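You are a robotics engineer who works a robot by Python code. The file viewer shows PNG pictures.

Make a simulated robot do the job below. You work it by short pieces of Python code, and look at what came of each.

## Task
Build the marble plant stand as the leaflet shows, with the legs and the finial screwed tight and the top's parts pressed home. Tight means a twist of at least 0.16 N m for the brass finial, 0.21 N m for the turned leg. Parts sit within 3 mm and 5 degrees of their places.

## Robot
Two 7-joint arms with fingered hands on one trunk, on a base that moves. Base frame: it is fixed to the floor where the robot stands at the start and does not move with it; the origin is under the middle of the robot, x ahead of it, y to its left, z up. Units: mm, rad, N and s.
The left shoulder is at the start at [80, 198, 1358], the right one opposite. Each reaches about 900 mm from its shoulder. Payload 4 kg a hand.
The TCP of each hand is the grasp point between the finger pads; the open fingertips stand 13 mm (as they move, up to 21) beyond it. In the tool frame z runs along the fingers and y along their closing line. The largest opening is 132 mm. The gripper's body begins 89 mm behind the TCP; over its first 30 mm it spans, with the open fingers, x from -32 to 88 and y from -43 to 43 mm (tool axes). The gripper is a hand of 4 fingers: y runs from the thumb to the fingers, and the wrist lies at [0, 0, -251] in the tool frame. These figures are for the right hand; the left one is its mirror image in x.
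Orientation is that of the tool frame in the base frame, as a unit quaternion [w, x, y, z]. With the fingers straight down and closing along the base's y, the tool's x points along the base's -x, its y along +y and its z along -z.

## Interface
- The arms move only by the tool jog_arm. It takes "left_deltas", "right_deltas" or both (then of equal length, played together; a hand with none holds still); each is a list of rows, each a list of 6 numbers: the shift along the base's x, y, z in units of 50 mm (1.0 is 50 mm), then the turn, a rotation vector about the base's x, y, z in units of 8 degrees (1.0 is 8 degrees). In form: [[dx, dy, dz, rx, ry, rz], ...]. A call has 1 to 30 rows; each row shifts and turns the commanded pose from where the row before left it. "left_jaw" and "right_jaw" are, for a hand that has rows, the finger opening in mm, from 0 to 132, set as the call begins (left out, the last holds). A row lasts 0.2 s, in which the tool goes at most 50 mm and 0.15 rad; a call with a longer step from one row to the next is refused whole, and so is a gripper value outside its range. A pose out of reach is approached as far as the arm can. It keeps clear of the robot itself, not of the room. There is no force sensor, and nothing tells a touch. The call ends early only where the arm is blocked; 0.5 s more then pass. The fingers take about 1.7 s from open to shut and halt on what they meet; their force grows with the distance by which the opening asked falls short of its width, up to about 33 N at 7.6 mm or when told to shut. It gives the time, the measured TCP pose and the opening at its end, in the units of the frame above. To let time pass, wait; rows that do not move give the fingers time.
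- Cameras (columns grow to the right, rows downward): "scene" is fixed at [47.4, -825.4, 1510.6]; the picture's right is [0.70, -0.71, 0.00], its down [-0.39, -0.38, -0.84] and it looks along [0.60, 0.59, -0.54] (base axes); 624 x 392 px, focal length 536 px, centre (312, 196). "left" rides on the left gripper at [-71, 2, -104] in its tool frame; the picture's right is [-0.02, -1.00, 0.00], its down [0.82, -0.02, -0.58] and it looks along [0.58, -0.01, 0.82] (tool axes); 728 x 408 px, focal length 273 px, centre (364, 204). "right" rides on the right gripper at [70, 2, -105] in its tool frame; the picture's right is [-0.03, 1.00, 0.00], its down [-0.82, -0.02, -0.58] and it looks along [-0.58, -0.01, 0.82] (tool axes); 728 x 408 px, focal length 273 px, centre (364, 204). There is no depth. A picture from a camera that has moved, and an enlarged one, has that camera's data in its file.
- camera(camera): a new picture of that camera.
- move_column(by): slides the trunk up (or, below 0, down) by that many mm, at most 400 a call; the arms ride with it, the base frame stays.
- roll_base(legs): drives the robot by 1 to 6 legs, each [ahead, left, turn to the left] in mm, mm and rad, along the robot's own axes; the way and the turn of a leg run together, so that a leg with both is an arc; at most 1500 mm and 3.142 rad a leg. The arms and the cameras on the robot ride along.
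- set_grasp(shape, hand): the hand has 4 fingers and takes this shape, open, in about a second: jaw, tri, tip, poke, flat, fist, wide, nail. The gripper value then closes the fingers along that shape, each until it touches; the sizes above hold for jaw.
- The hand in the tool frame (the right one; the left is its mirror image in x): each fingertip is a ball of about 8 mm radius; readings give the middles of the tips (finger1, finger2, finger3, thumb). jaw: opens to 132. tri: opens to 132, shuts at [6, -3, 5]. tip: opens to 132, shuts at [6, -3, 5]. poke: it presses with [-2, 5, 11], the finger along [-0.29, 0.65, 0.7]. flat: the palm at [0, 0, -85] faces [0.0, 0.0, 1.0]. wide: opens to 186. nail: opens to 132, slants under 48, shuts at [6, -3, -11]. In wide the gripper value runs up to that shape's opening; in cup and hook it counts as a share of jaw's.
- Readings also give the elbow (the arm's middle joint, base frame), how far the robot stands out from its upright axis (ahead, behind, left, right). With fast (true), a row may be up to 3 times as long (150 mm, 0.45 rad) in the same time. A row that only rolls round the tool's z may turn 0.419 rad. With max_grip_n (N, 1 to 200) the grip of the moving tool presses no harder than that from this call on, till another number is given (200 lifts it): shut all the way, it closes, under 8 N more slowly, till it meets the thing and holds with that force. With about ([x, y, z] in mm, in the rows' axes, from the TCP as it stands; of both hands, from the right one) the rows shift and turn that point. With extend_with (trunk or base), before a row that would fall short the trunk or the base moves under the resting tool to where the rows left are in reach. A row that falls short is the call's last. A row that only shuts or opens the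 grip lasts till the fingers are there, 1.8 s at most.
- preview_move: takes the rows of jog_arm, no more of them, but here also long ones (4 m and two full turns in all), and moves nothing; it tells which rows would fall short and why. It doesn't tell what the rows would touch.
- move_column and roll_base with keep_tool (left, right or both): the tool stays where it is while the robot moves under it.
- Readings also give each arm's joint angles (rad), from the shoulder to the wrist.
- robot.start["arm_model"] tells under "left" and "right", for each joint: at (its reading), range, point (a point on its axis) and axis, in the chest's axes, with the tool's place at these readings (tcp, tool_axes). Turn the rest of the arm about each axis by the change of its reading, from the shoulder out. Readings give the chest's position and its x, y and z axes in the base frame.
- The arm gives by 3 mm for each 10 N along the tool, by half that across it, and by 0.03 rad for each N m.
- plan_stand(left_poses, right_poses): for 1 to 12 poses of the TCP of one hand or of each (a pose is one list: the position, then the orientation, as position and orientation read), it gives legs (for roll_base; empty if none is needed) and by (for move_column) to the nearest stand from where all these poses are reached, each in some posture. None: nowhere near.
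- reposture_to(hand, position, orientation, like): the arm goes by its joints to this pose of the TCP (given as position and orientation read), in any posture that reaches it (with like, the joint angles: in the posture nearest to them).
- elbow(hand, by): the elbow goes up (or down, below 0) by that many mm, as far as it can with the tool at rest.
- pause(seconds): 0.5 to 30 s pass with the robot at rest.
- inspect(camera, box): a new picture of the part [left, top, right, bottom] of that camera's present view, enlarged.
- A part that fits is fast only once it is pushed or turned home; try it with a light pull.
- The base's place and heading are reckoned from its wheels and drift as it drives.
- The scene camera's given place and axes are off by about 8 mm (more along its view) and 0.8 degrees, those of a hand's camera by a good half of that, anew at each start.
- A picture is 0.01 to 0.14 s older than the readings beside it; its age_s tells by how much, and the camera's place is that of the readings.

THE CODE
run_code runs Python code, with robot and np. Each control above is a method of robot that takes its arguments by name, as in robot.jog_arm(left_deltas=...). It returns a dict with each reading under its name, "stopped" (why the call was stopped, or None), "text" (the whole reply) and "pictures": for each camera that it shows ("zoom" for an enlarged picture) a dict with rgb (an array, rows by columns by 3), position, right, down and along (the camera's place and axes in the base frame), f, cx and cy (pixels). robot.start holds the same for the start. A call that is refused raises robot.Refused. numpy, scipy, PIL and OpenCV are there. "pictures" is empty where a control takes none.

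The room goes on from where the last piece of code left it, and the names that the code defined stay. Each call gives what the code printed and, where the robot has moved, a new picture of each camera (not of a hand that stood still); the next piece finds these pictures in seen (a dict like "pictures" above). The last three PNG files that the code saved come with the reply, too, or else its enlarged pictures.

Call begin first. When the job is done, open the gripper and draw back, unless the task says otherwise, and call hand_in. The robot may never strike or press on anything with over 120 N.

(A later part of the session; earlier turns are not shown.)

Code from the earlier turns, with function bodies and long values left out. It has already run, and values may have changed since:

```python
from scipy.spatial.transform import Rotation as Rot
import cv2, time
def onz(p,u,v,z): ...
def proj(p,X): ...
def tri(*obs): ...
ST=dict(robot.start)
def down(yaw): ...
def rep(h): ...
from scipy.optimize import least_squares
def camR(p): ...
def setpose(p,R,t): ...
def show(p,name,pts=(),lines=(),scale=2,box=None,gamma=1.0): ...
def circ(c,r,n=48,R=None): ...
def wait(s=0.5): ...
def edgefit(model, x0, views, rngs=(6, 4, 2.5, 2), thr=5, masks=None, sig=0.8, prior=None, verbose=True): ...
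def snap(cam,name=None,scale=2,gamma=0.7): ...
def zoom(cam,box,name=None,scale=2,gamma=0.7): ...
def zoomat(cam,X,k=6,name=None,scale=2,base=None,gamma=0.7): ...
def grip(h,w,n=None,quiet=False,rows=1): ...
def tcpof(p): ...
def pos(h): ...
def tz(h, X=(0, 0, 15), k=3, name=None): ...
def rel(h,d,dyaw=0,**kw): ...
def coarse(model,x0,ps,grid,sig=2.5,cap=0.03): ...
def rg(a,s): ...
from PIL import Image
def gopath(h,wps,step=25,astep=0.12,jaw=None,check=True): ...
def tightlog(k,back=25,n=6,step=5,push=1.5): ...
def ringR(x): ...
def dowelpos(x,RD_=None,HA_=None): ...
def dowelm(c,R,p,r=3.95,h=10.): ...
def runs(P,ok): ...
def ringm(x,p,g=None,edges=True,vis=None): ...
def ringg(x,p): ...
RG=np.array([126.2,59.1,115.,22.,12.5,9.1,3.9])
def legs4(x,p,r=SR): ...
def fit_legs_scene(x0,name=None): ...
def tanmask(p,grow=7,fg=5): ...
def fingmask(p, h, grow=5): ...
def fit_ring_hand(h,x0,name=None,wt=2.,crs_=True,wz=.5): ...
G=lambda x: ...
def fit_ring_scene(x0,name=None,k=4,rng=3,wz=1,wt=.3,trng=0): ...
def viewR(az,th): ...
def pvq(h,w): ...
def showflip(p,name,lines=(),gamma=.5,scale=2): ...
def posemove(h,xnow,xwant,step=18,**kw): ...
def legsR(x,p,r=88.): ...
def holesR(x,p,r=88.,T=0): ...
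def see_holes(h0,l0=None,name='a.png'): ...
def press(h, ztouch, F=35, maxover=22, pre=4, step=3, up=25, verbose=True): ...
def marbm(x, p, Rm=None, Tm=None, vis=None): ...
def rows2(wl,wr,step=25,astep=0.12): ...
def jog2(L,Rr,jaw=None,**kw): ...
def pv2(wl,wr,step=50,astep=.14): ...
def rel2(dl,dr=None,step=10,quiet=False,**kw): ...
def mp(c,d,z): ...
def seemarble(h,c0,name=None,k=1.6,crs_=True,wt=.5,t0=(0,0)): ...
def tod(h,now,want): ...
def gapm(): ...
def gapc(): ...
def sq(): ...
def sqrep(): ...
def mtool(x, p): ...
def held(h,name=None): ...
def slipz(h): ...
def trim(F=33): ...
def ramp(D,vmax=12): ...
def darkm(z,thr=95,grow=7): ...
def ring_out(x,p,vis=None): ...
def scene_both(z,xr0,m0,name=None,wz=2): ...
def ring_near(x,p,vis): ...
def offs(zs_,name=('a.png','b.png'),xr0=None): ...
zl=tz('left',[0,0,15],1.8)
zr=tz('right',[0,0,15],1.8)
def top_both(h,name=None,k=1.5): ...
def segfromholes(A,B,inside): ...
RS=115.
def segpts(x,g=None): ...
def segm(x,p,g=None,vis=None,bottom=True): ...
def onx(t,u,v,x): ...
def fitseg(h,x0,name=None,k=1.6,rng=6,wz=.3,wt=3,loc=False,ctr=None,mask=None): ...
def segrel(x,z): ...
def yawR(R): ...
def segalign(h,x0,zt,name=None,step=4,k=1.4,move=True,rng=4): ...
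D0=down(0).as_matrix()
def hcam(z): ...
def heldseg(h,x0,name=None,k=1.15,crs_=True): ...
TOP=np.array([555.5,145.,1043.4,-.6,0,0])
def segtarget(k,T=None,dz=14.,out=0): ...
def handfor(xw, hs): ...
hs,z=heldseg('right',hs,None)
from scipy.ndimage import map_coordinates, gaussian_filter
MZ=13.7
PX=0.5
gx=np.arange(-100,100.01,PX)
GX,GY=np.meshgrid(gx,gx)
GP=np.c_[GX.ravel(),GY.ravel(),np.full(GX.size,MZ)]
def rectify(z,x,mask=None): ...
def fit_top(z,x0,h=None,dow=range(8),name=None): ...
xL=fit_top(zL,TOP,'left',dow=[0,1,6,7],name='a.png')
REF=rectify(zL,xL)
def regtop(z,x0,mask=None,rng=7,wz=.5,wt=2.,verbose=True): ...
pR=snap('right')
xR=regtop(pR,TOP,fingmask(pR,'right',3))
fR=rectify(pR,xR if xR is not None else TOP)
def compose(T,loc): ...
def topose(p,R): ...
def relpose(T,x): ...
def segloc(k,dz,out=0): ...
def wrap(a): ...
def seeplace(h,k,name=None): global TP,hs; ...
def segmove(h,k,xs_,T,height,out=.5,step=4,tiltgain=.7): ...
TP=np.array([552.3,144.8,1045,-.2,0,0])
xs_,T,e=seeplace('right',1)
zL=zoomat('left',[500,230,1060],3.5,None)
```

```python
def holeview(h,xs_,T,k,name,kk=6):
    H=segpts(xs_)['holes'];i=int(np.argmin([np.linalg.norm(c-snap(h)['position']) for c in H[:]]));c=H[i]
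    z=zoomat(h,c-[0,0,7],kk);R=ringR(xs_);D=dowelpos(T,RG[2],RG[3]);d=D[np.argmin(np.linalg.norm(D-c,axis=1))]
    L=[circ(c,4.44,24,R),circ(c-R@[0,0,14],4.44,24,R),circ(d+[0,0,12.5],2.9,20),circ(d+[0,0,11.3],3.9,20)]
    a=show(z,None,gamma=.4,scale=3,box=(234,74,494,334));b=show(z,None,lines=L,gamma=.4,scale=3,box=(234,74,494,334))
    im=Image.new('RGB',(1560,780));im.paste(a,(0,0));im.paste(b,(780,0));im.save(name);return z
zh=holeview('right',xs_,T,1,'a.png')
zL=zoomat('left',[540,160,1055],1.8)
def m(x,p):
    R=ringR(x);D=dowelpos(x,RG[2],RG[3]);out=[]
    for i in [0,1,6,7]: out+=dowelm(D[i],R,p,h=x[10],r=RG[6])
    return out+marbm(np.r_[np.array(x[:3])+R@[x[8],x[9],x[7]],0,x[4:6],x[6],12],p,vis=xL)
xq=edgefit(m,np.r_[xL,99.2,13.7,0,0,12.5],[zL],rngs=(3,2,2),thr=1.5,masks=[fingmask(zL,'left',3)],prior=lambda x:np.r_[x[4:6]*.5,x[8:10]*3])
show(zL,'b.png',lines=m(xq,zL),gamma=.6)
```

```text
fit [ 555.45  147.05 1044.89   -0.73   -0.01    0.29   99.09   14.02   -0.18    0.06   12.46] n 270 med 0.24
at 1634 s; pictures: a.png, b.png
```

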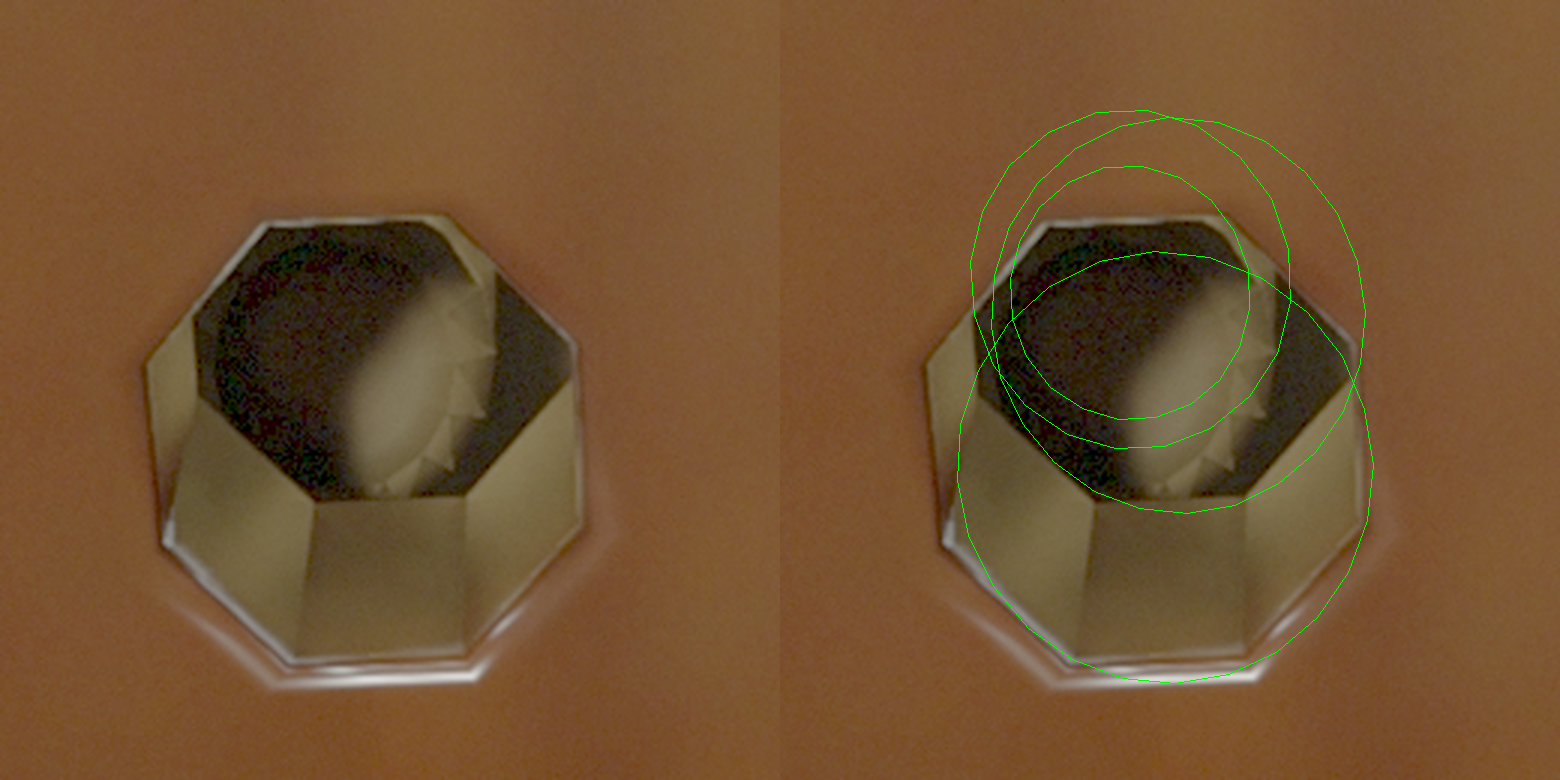

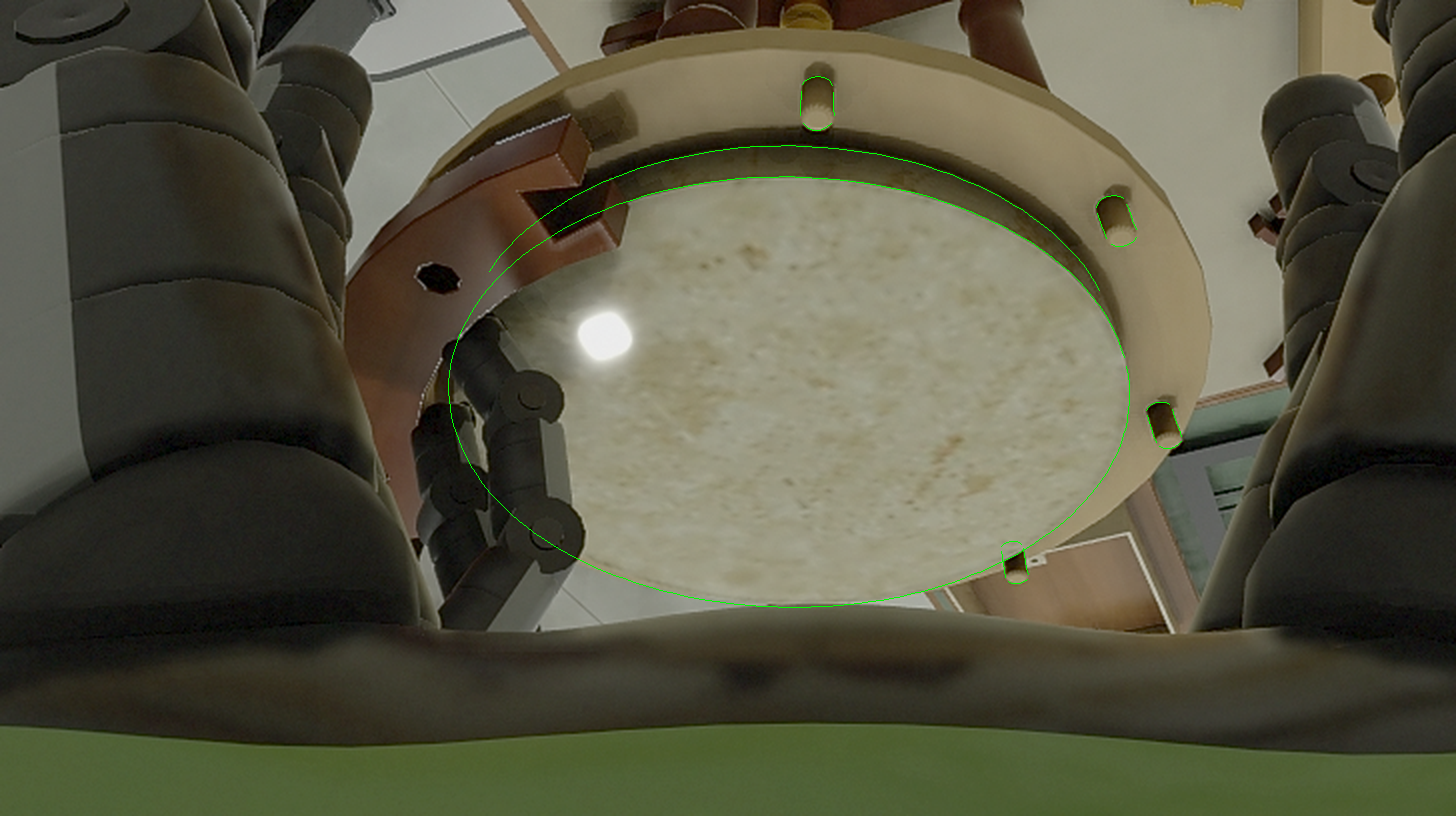

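```python
xs_,T,e=seeplace('right',1,'c.png')
zh=holeview('right',xs_,T,1,'a.png')
zL2=zoomat('left',[510,215,1060],2.6)
TL=regtop(zL2,xq[:6],fingmask(zL2,'left',3))
x0=compose(TL,relpose(T,xs_));m=lambda x,p:segm(x,p,vis=x0)
a=zL2['rgb'].astype(float);red=cv2.dilate(((a[...,0]>1.35*a[...,1])&(a[...,0]>30)).astype(np.uint8),np.ones((7,7),np.uint8))
xsl=edgefit(m,x0,[zL2],rngs=(6,4,3,2),thr=1.5,masks=[red*fingmask(zL2,'left',3)],prior=lambda x:np.r_[(x[3]-x0[3])*10,(x[4:6]-x0[4:6])*10])
print(relpose(compose(TL,segloc(1,14)),xsl).round(2))
show(zL2,'b.png',lines=m(xsl,zL2),gamma=.6)
```

```text
fit [-0.71  1.72 -2.46 90.74  0.32 -0.42] n 133 med 0.26
regtop [ 553.92  145.   1045.38   -0.15    0.36   -0.03] n 85 med mm 0.05
  error radial 1.20 tang 0.60 height 15.73 yaw 0.20 tilt [-0.16 -0.24]
regtop [ 555.27  146.82 1045.03   -0.71   -0.01    0.39] n 199 med mm 0.02
fit [ 473.05  229.59 1074.86  132.75    0.28    0.43] n 68 med 0.36
[ 1.8   1.2  15.28 -1.54 -0.17 -0.24]
at 1634 s; pictures: c.png, a.png, b.png
```

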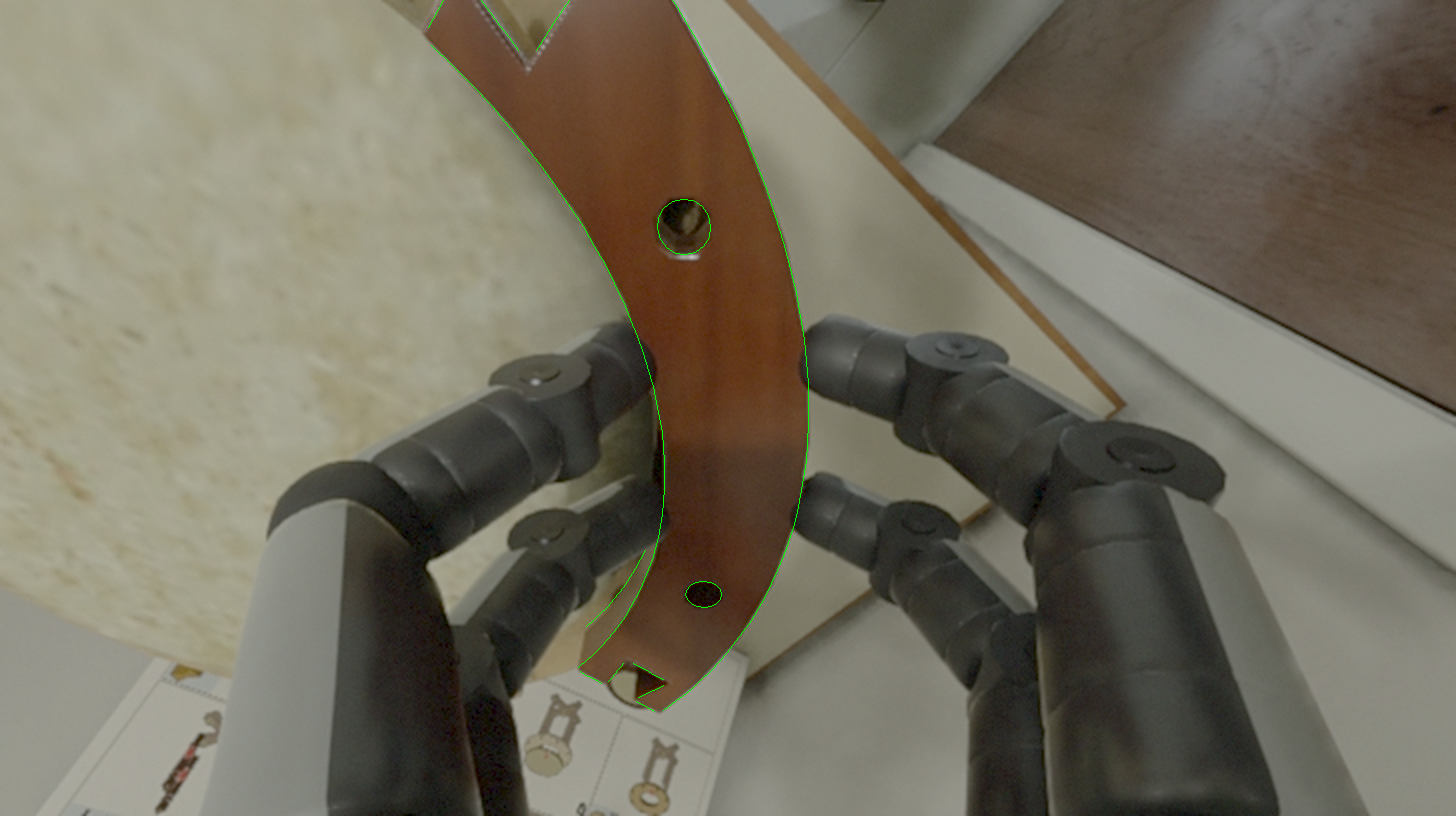

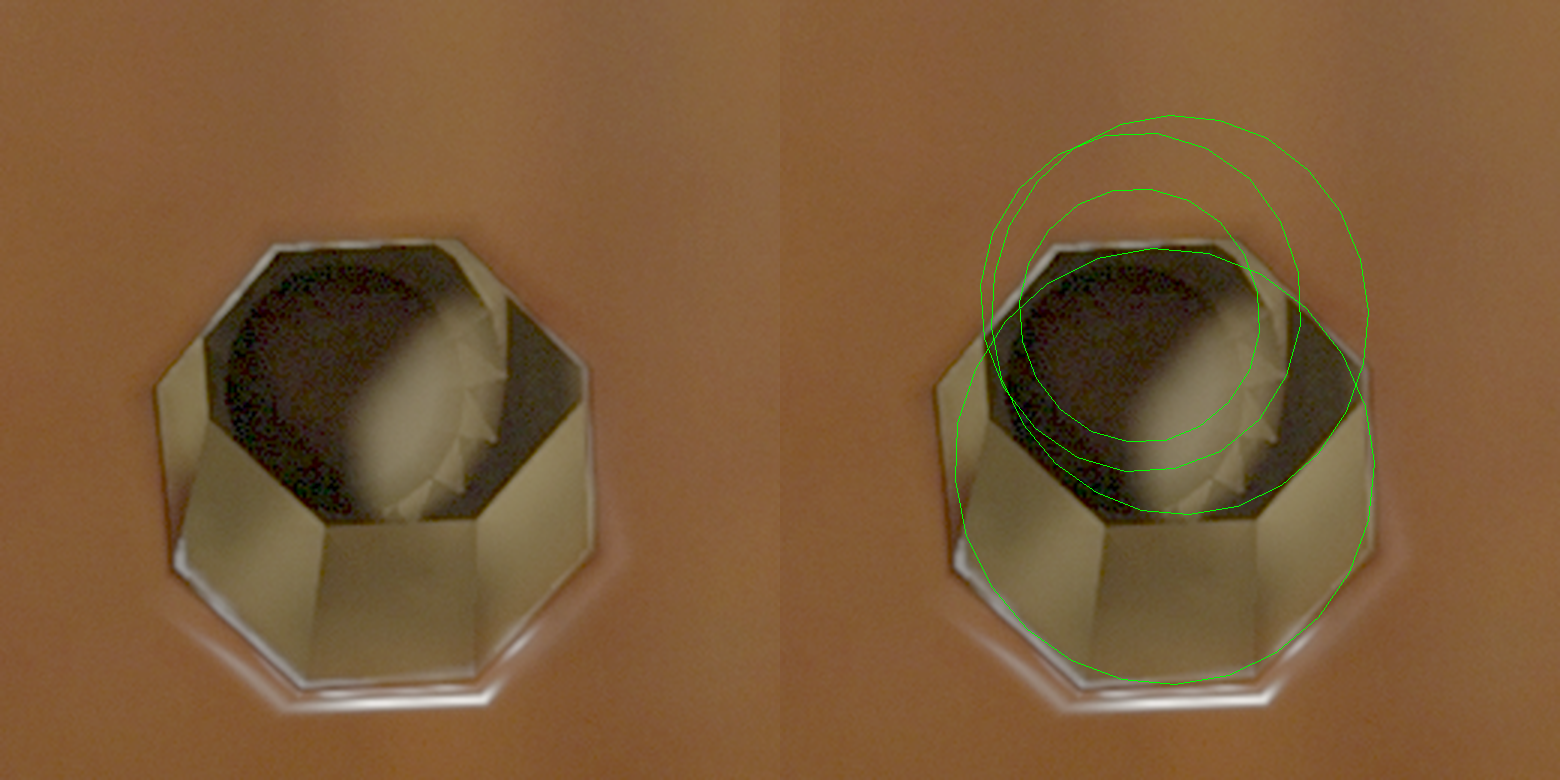

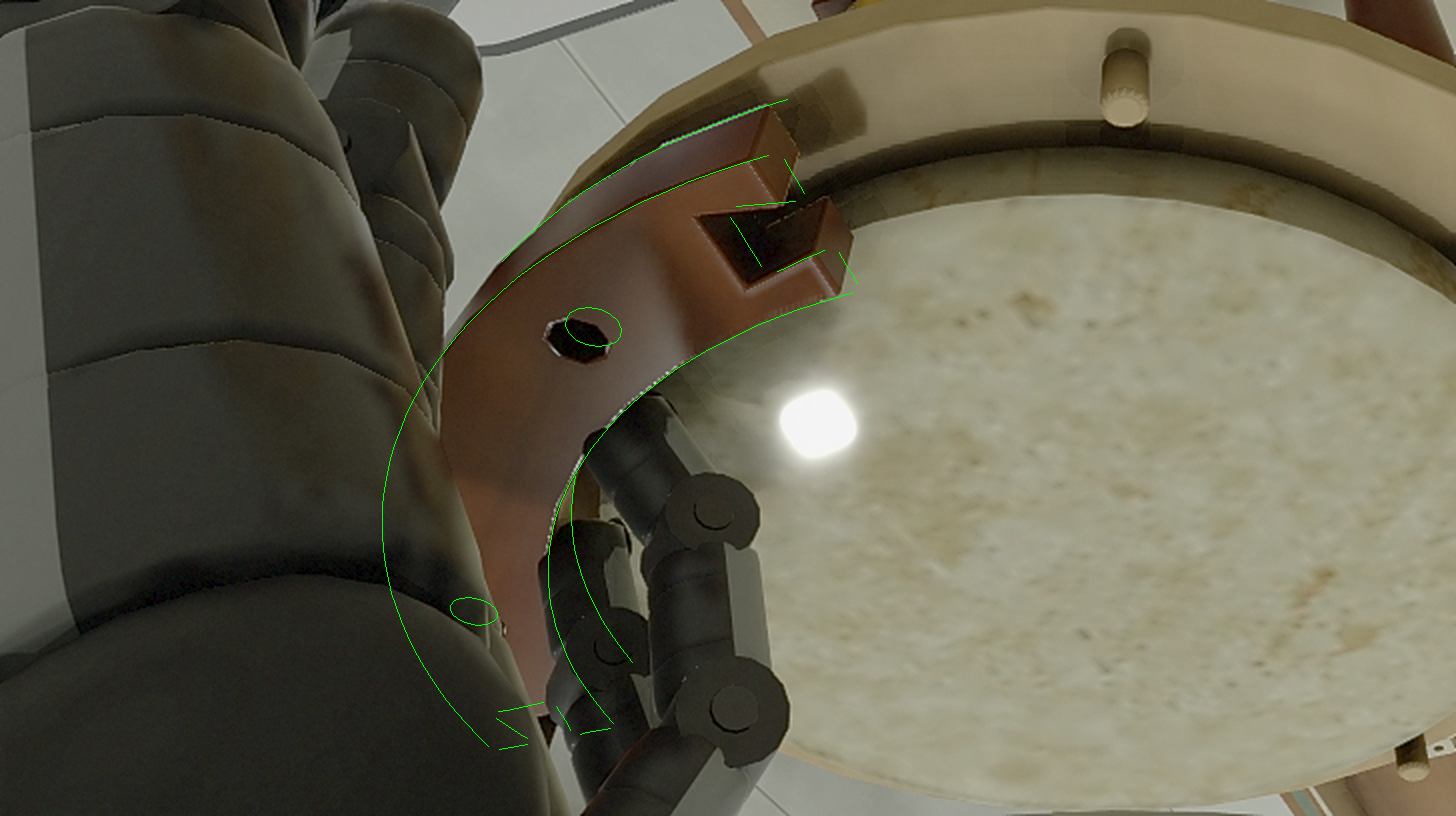

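```python
p=snap('right');T=regtop(p,TP,fingmask(p,'right',3))
D=dowelpos(T,RG[2],RG[3]);L=sum([dowelm(d,ringR(T),p,h=12.5,r=3.9) for d in D],[])+[circ(T[:3]+ringR(T)@[0,0,14],99.1,100,ringR(T)),circ(T[:3],126.2,100,ringR(T))]
z=zoom('right',[0,100,400,324]);show(z,'a.png',lines=L,gamma=.5)
x0=compose(TL,relpose(T,xs_))
def along(y): return compose(compose(TL,np.r_[0,0,0,y[3],0,0]),segloc(1,14+y[2],0))+np.r_[y[0],y[1],0,0,0,0]
m=lambda y,p:segm(along(y),p,vis=x0)
y=coarse(m,[0,0,15.3,0],[zL2],{0:rg(3,1),1:rg(3,1),3:rg(3,.5)},sig=1.5)
y=edgefit(m,y,[zL2],rngs=(5,4,3,2),thr=1.5,masks=[red*fingmask(zL2,'left',3)])
print(relpose(compose(TL,segloc(1,14)),along(y)).round(2))
show(zL2,'b.png',lines=m(y,zL2),gamma=.6)
```

```text
regtop [ 553.91  144.99 1045.39   -0.15    0.35   -0.02] n 85 med mm 0.04
fit [-5.01 -2.2  14.42  0.72] n 81 med 0.35
[ 1.91  6.57 14.39  0.72  0.   -0.  ]
at 1634 s; pictures: a.png, b.png
```

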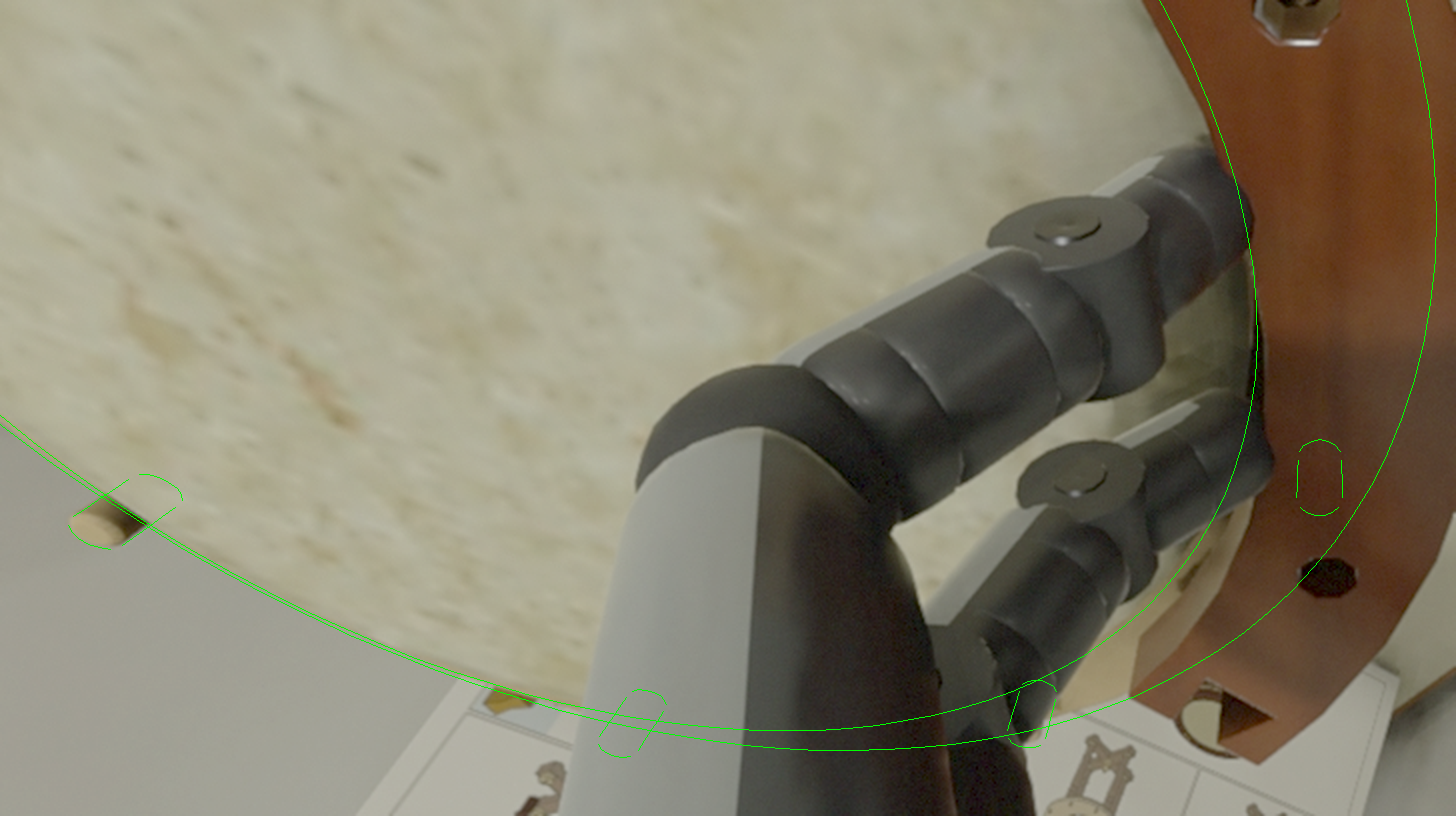

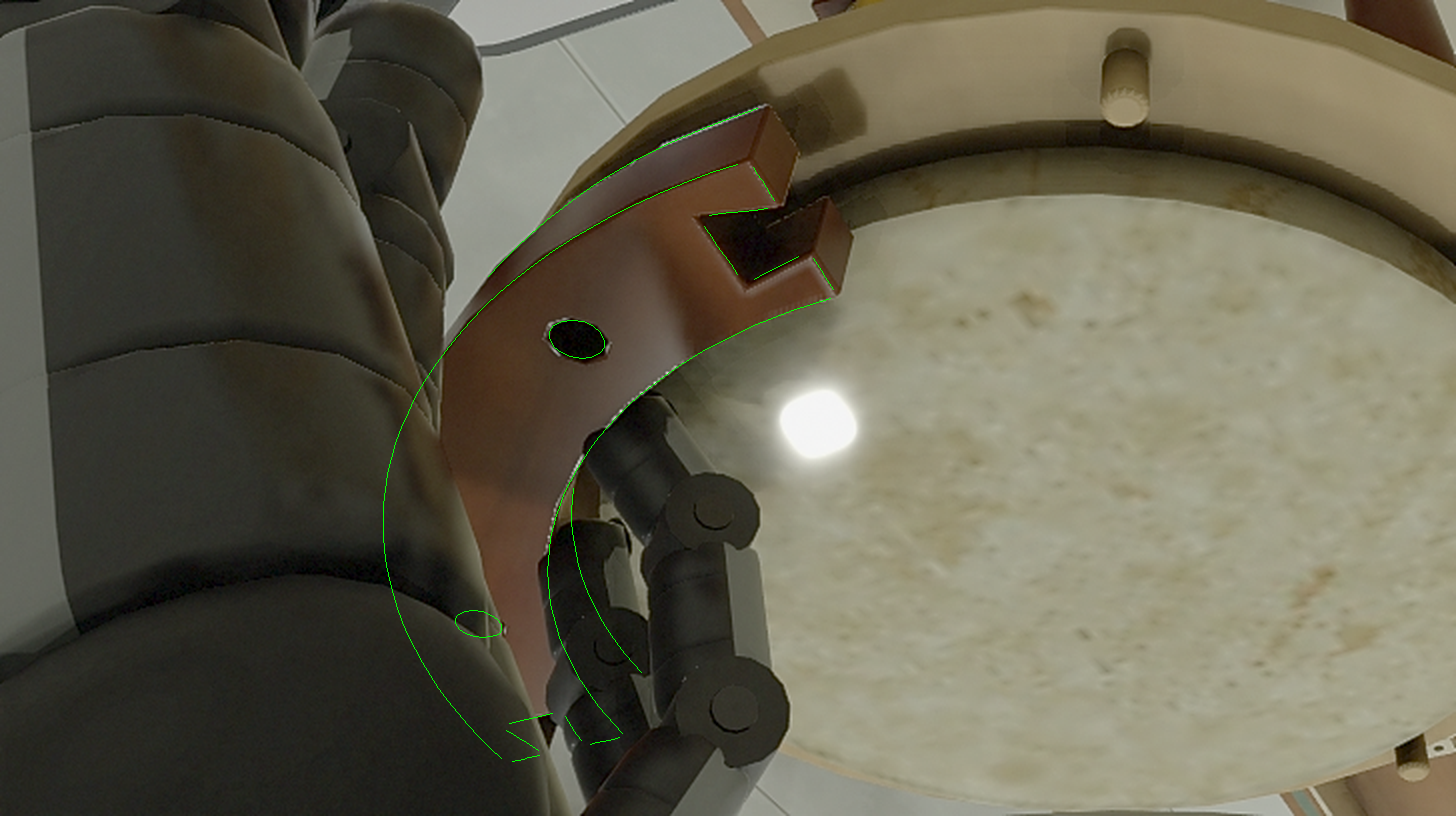

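```python
def inring(z,T):
    q=dict(z);Ri=ringR(T).T;setpose(q,Ri@camR(z),Ri@(z['position']-T[:3]));return q
zr_=tz('right',[22,0,3],1.15)[0]
qa,qb=inring(zr_,T),inring(zL2,TL)
X,er=tri((qa,703.5/2,594/2),(qb,577/2,339/2));print('far hole',X,er,'R,phi',np.hypot(*X[:2]),np.degrees(np.arctan2(X[1],X[0])))
print('right alone z=29.3',onz(qa,703.5/2,594/2,29.3),'left alone',onz(qb,577/2,339/2,29.3),'expected',115*np.cos(np.radians(113)),115*np.sin(np.radians(113)))
print(qa['position'],qb['position']);print(pos('right'),xs_,T,TL,along(y))
print(zL2['f'],zL2['cx'],zL2['cy'],zL2['position'],zL['position'],zL2['along'],zL['along'])
D=dowelpos(TL,RG[2],RG[3]);L=sum([dowelm(d,ringR(TL),zL2,h=12.5,r=3.9) for d in D],[])+[circ(TL[:3]+ringR(TL)@[0,0,14],99.1,100,ringR(TL)),circ(TL[:3],126.2,100,ringR(TL))]
show(zL2,'b.png',lines=L+segm(compose(TL,relpose(T,xs_)),zL2),gamma=.6)
```

```text
far hole [-48.11 105.3   31.59] [0.48 0.48] R,phi 115.77350423789515 114.55628987020177
right alone z=29.3 [-46.04 106.59  29.3 ] left alone [-50.39 103.86  29.3 ] expected -44.934079776266486 105.85805814703063
[-128.62   28.96  137.58] [ 90.06 233.6  194.98]
[ 472.56  225.57 1077.9 ] [ 471.53  226.76 1075.59  135.06    0.64    0.03] [ 553.91  144.99 1045.39   -0.15    0.35   -0.02] [ 555.27  146.82 1045.03   -0.71   -0.01    0.39] [ 469.12  225.91 1073.99  135.01   -0.01    0.39]
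709.4 571.5 36.9 [ 649.53  379.32 1239.33] [ 649.53  379.32 1239.33] [-0.19 -0.54 -0.82] [-0.19 -0.54 -0.82]
at 1634 s; pictures: b.png
```

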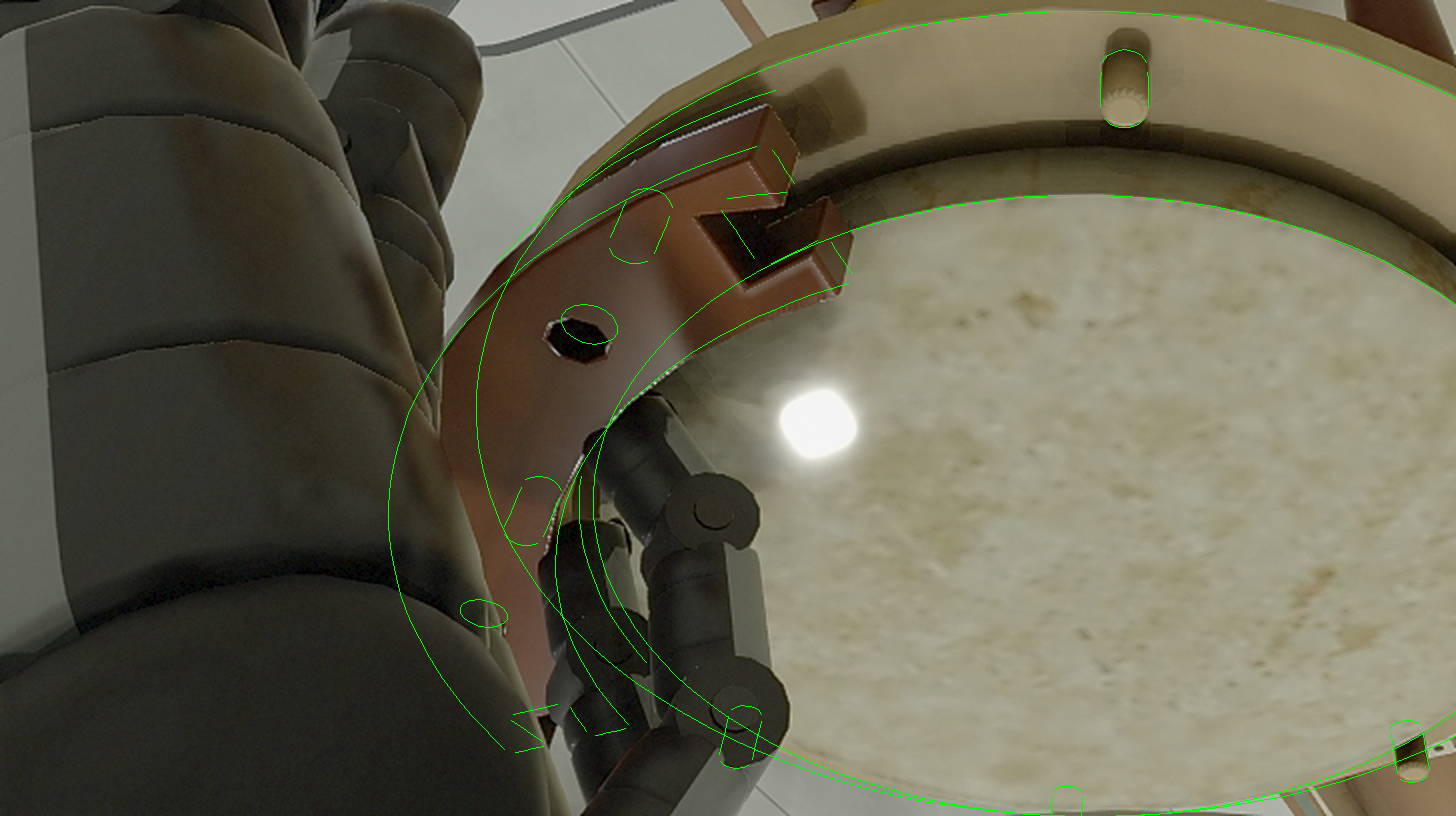

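```python
def segnudge(h,k,rad,tang,dz,dyaw=0,step=1.5):
    ph=np.radians(TOP[3]+45+90*k);u=np.array([np.cos(ph),np.sin(ph),0]);v=np.array([-np.sin(ph),np.cos(ph),0])
    rel(h,rad*u+tang*v+[0,0,dz],dyaw,step=step,quiet=True);wait(.6)
def holepic(h,name='a.png',X=None,kk=6):
    global hs
    H=segpts(hs)['holes'];q=D0.T;Ht=[q@c for c in H];c=max(Ht,key=lambda c:c[0]*(1 if h=='right' else -1))
    z,t=tz(h,c+[0,0,7],kk)
    im=show(t,None,gamma=.4,scale=3,box=(234,74,494,334));im.save(name);return t
segnudge('right',1,-.7,-2.4,-3.2,-.1)
xs_,T,e=seeplace('right',1)
t=holepic('right')
zL2=zoomat('left',[510,215,1060],2.6,'b.png')
```

```text
fit [-0.71  1.67 -2.4  90.76  0.52 -0.44] n 132 med 0.25
regtop [ 552.59  145.29 1045.19   -0.17    0.36   -0.05] n 88 med mm 0.05
  error radial 0.39 tang -1.78 height 13.06 yaw 0.22 tilt [-0.21 -0.49]
at 1636 s; pictures: scene, right, a.png, b.png
```

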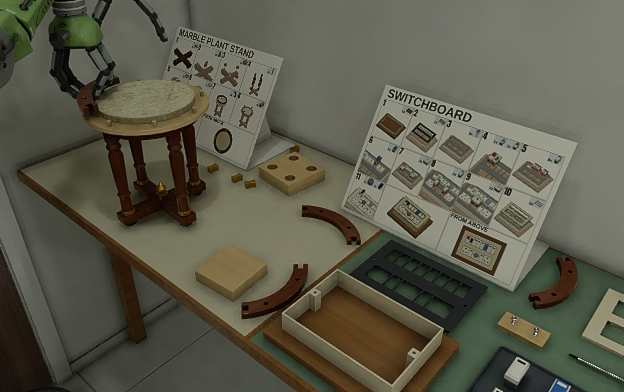

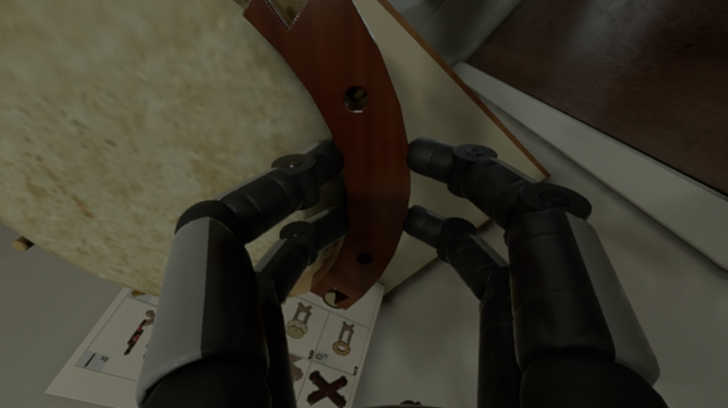

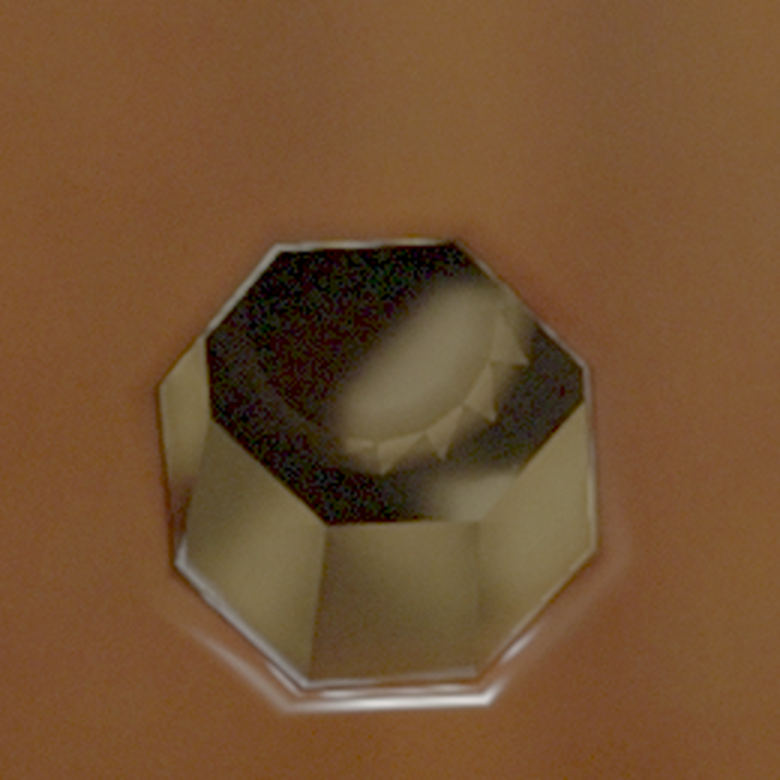

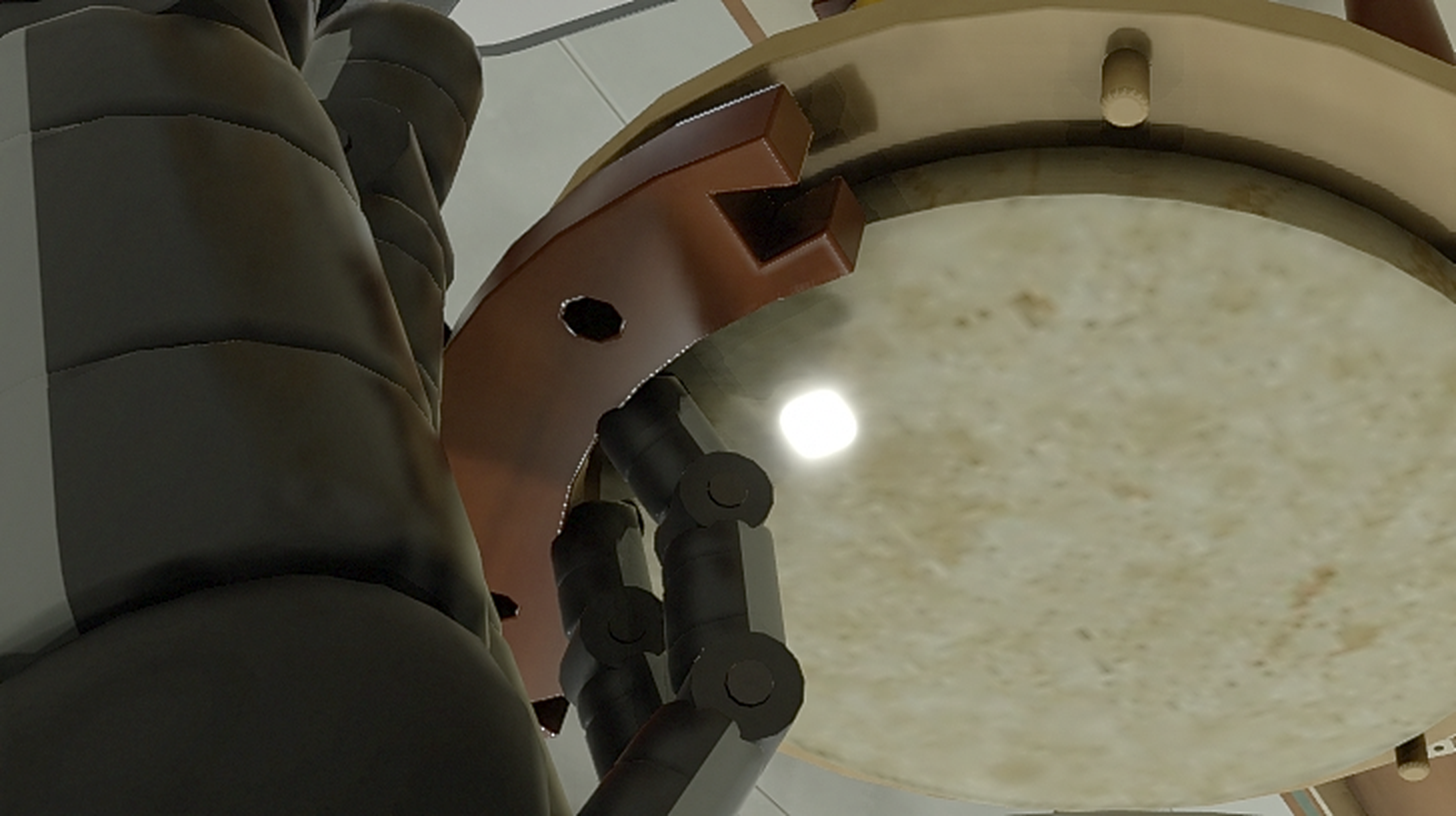

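```python
segnudge('right',1,-.3,.2,-4.5,0,step=.8)
xs_,T,e=seeplace('right',1);print(ST['right_fingertips']);rep('right')
t=holepic('right')
zL2=zoomat('left',[510,215,1060],2.6,'b.png')
```

```text
fit [-0.61  1.73 -2.33 90.68  0.35 -0.13] n 129 med 0.25
regtop [ 553.27  144.83 1045.68   -0.1     0.32   -0.01] n 87 med mm 0.06
  error radial 0.83 tang -1.21 height 9.40 yaw 0.16 tilt [ 0.09 -0.28]
[[17.7, 20.3, 4.7], [-18.6, 21.0, 5.5], [-17.3, -20.0, 5.1], [19.5, -21.0, 5.3]]
right pos [ 473.55  226.07 1071.6 ] err [-0.19 -1.15  0.8 ] rerr [ 0.14  0.11 -0.08] w 28.2 q [-0.66 -0.12  1.34  0.73  2.12  2.55  0.44]
at 1638 s; pictures: scene, right, a.png, b.png
```

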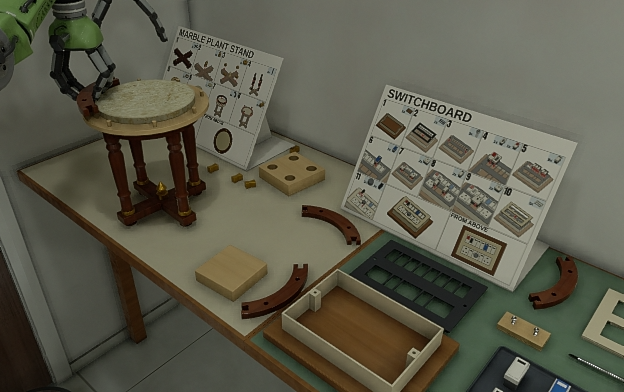

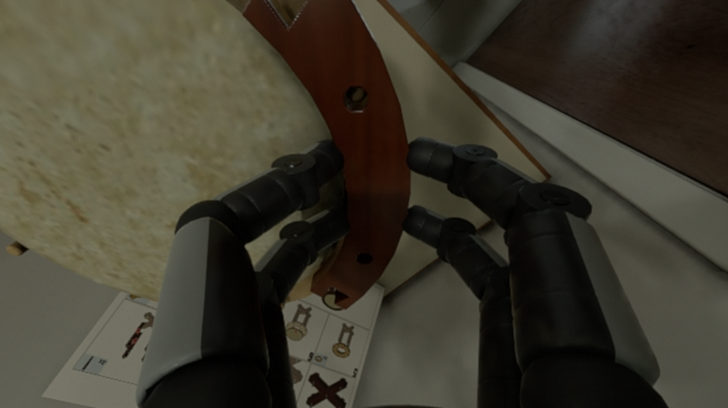

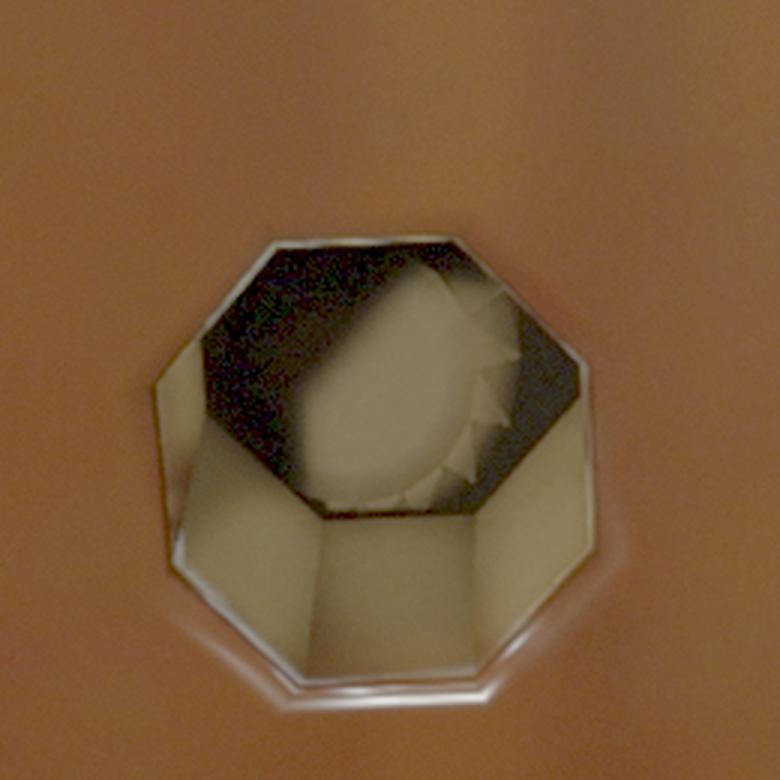

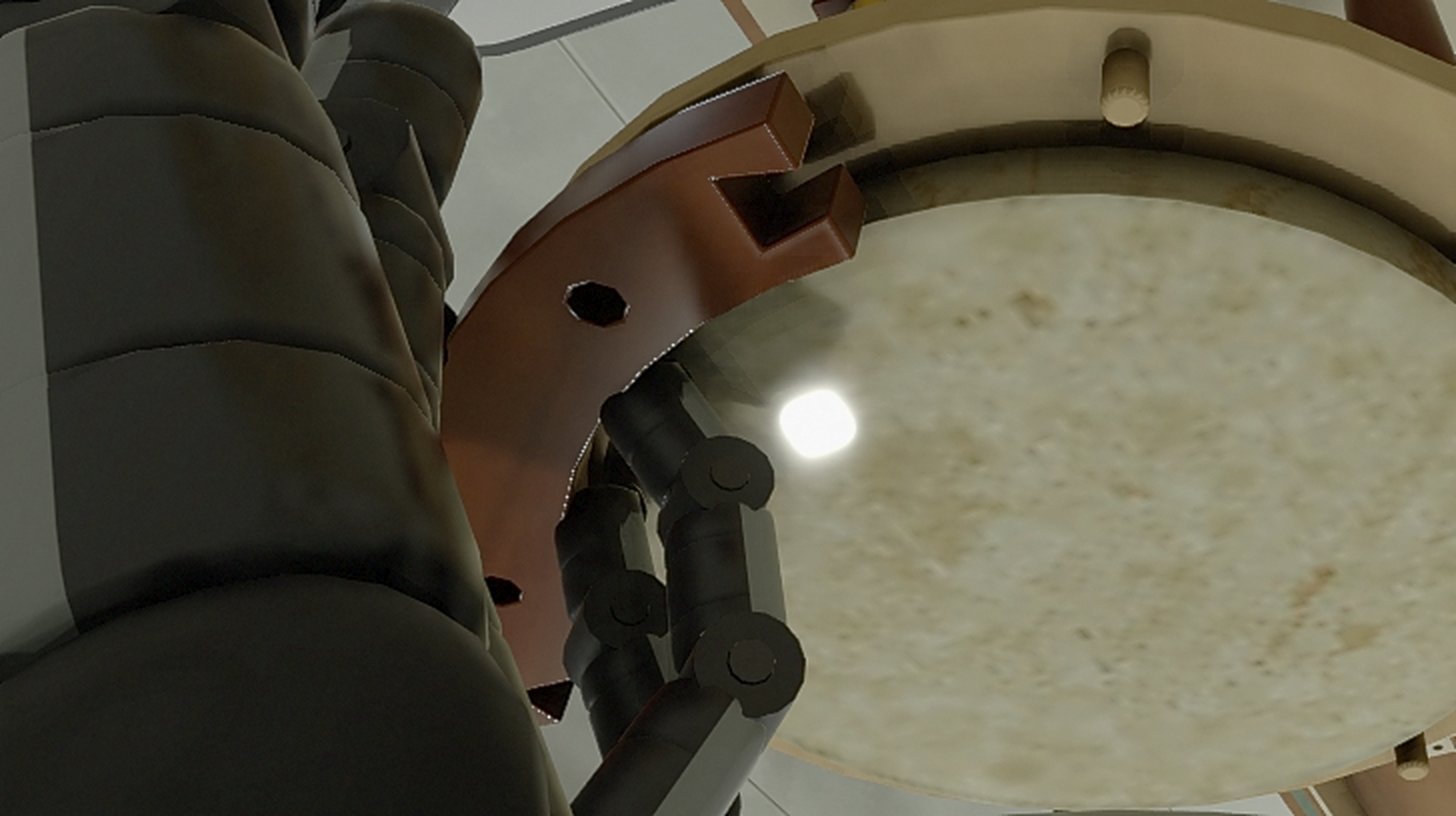

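```python
segnudge('right',1,-.8,-.6,-1.2,0,step=.8)
xs_,T,e=seeplace('right',1);t=holepic('right','c.png')
grip('right',36,n=5);wait(1)
p=snap('right');show(p,'a.png',gamma=.6)
zL2=zoomat('left',[510,215,1060],2.6,'b.png')
```

```text
fit [-0.63  1.74 -2.28 90.82  0.16 -0.35] n 132 med 0.24
regtop [ 553.48  144.09 1044.55   -0.17    0.37   -0.05] n 87 med mm 0.06
  error radial 0.57 tang -1.54 height 9.18 yaw 0.27 tilt [-0.16  0.02]
right w 36.9 [[17.7, 24.0, 4.9], [-18.0, 25.3, 5.1], [-18.4, -21.9, 3.8], [18.4, -25.2, 3.4]]
at 1642 s; pictures: scene, right, c.png, a.png, b.png
```

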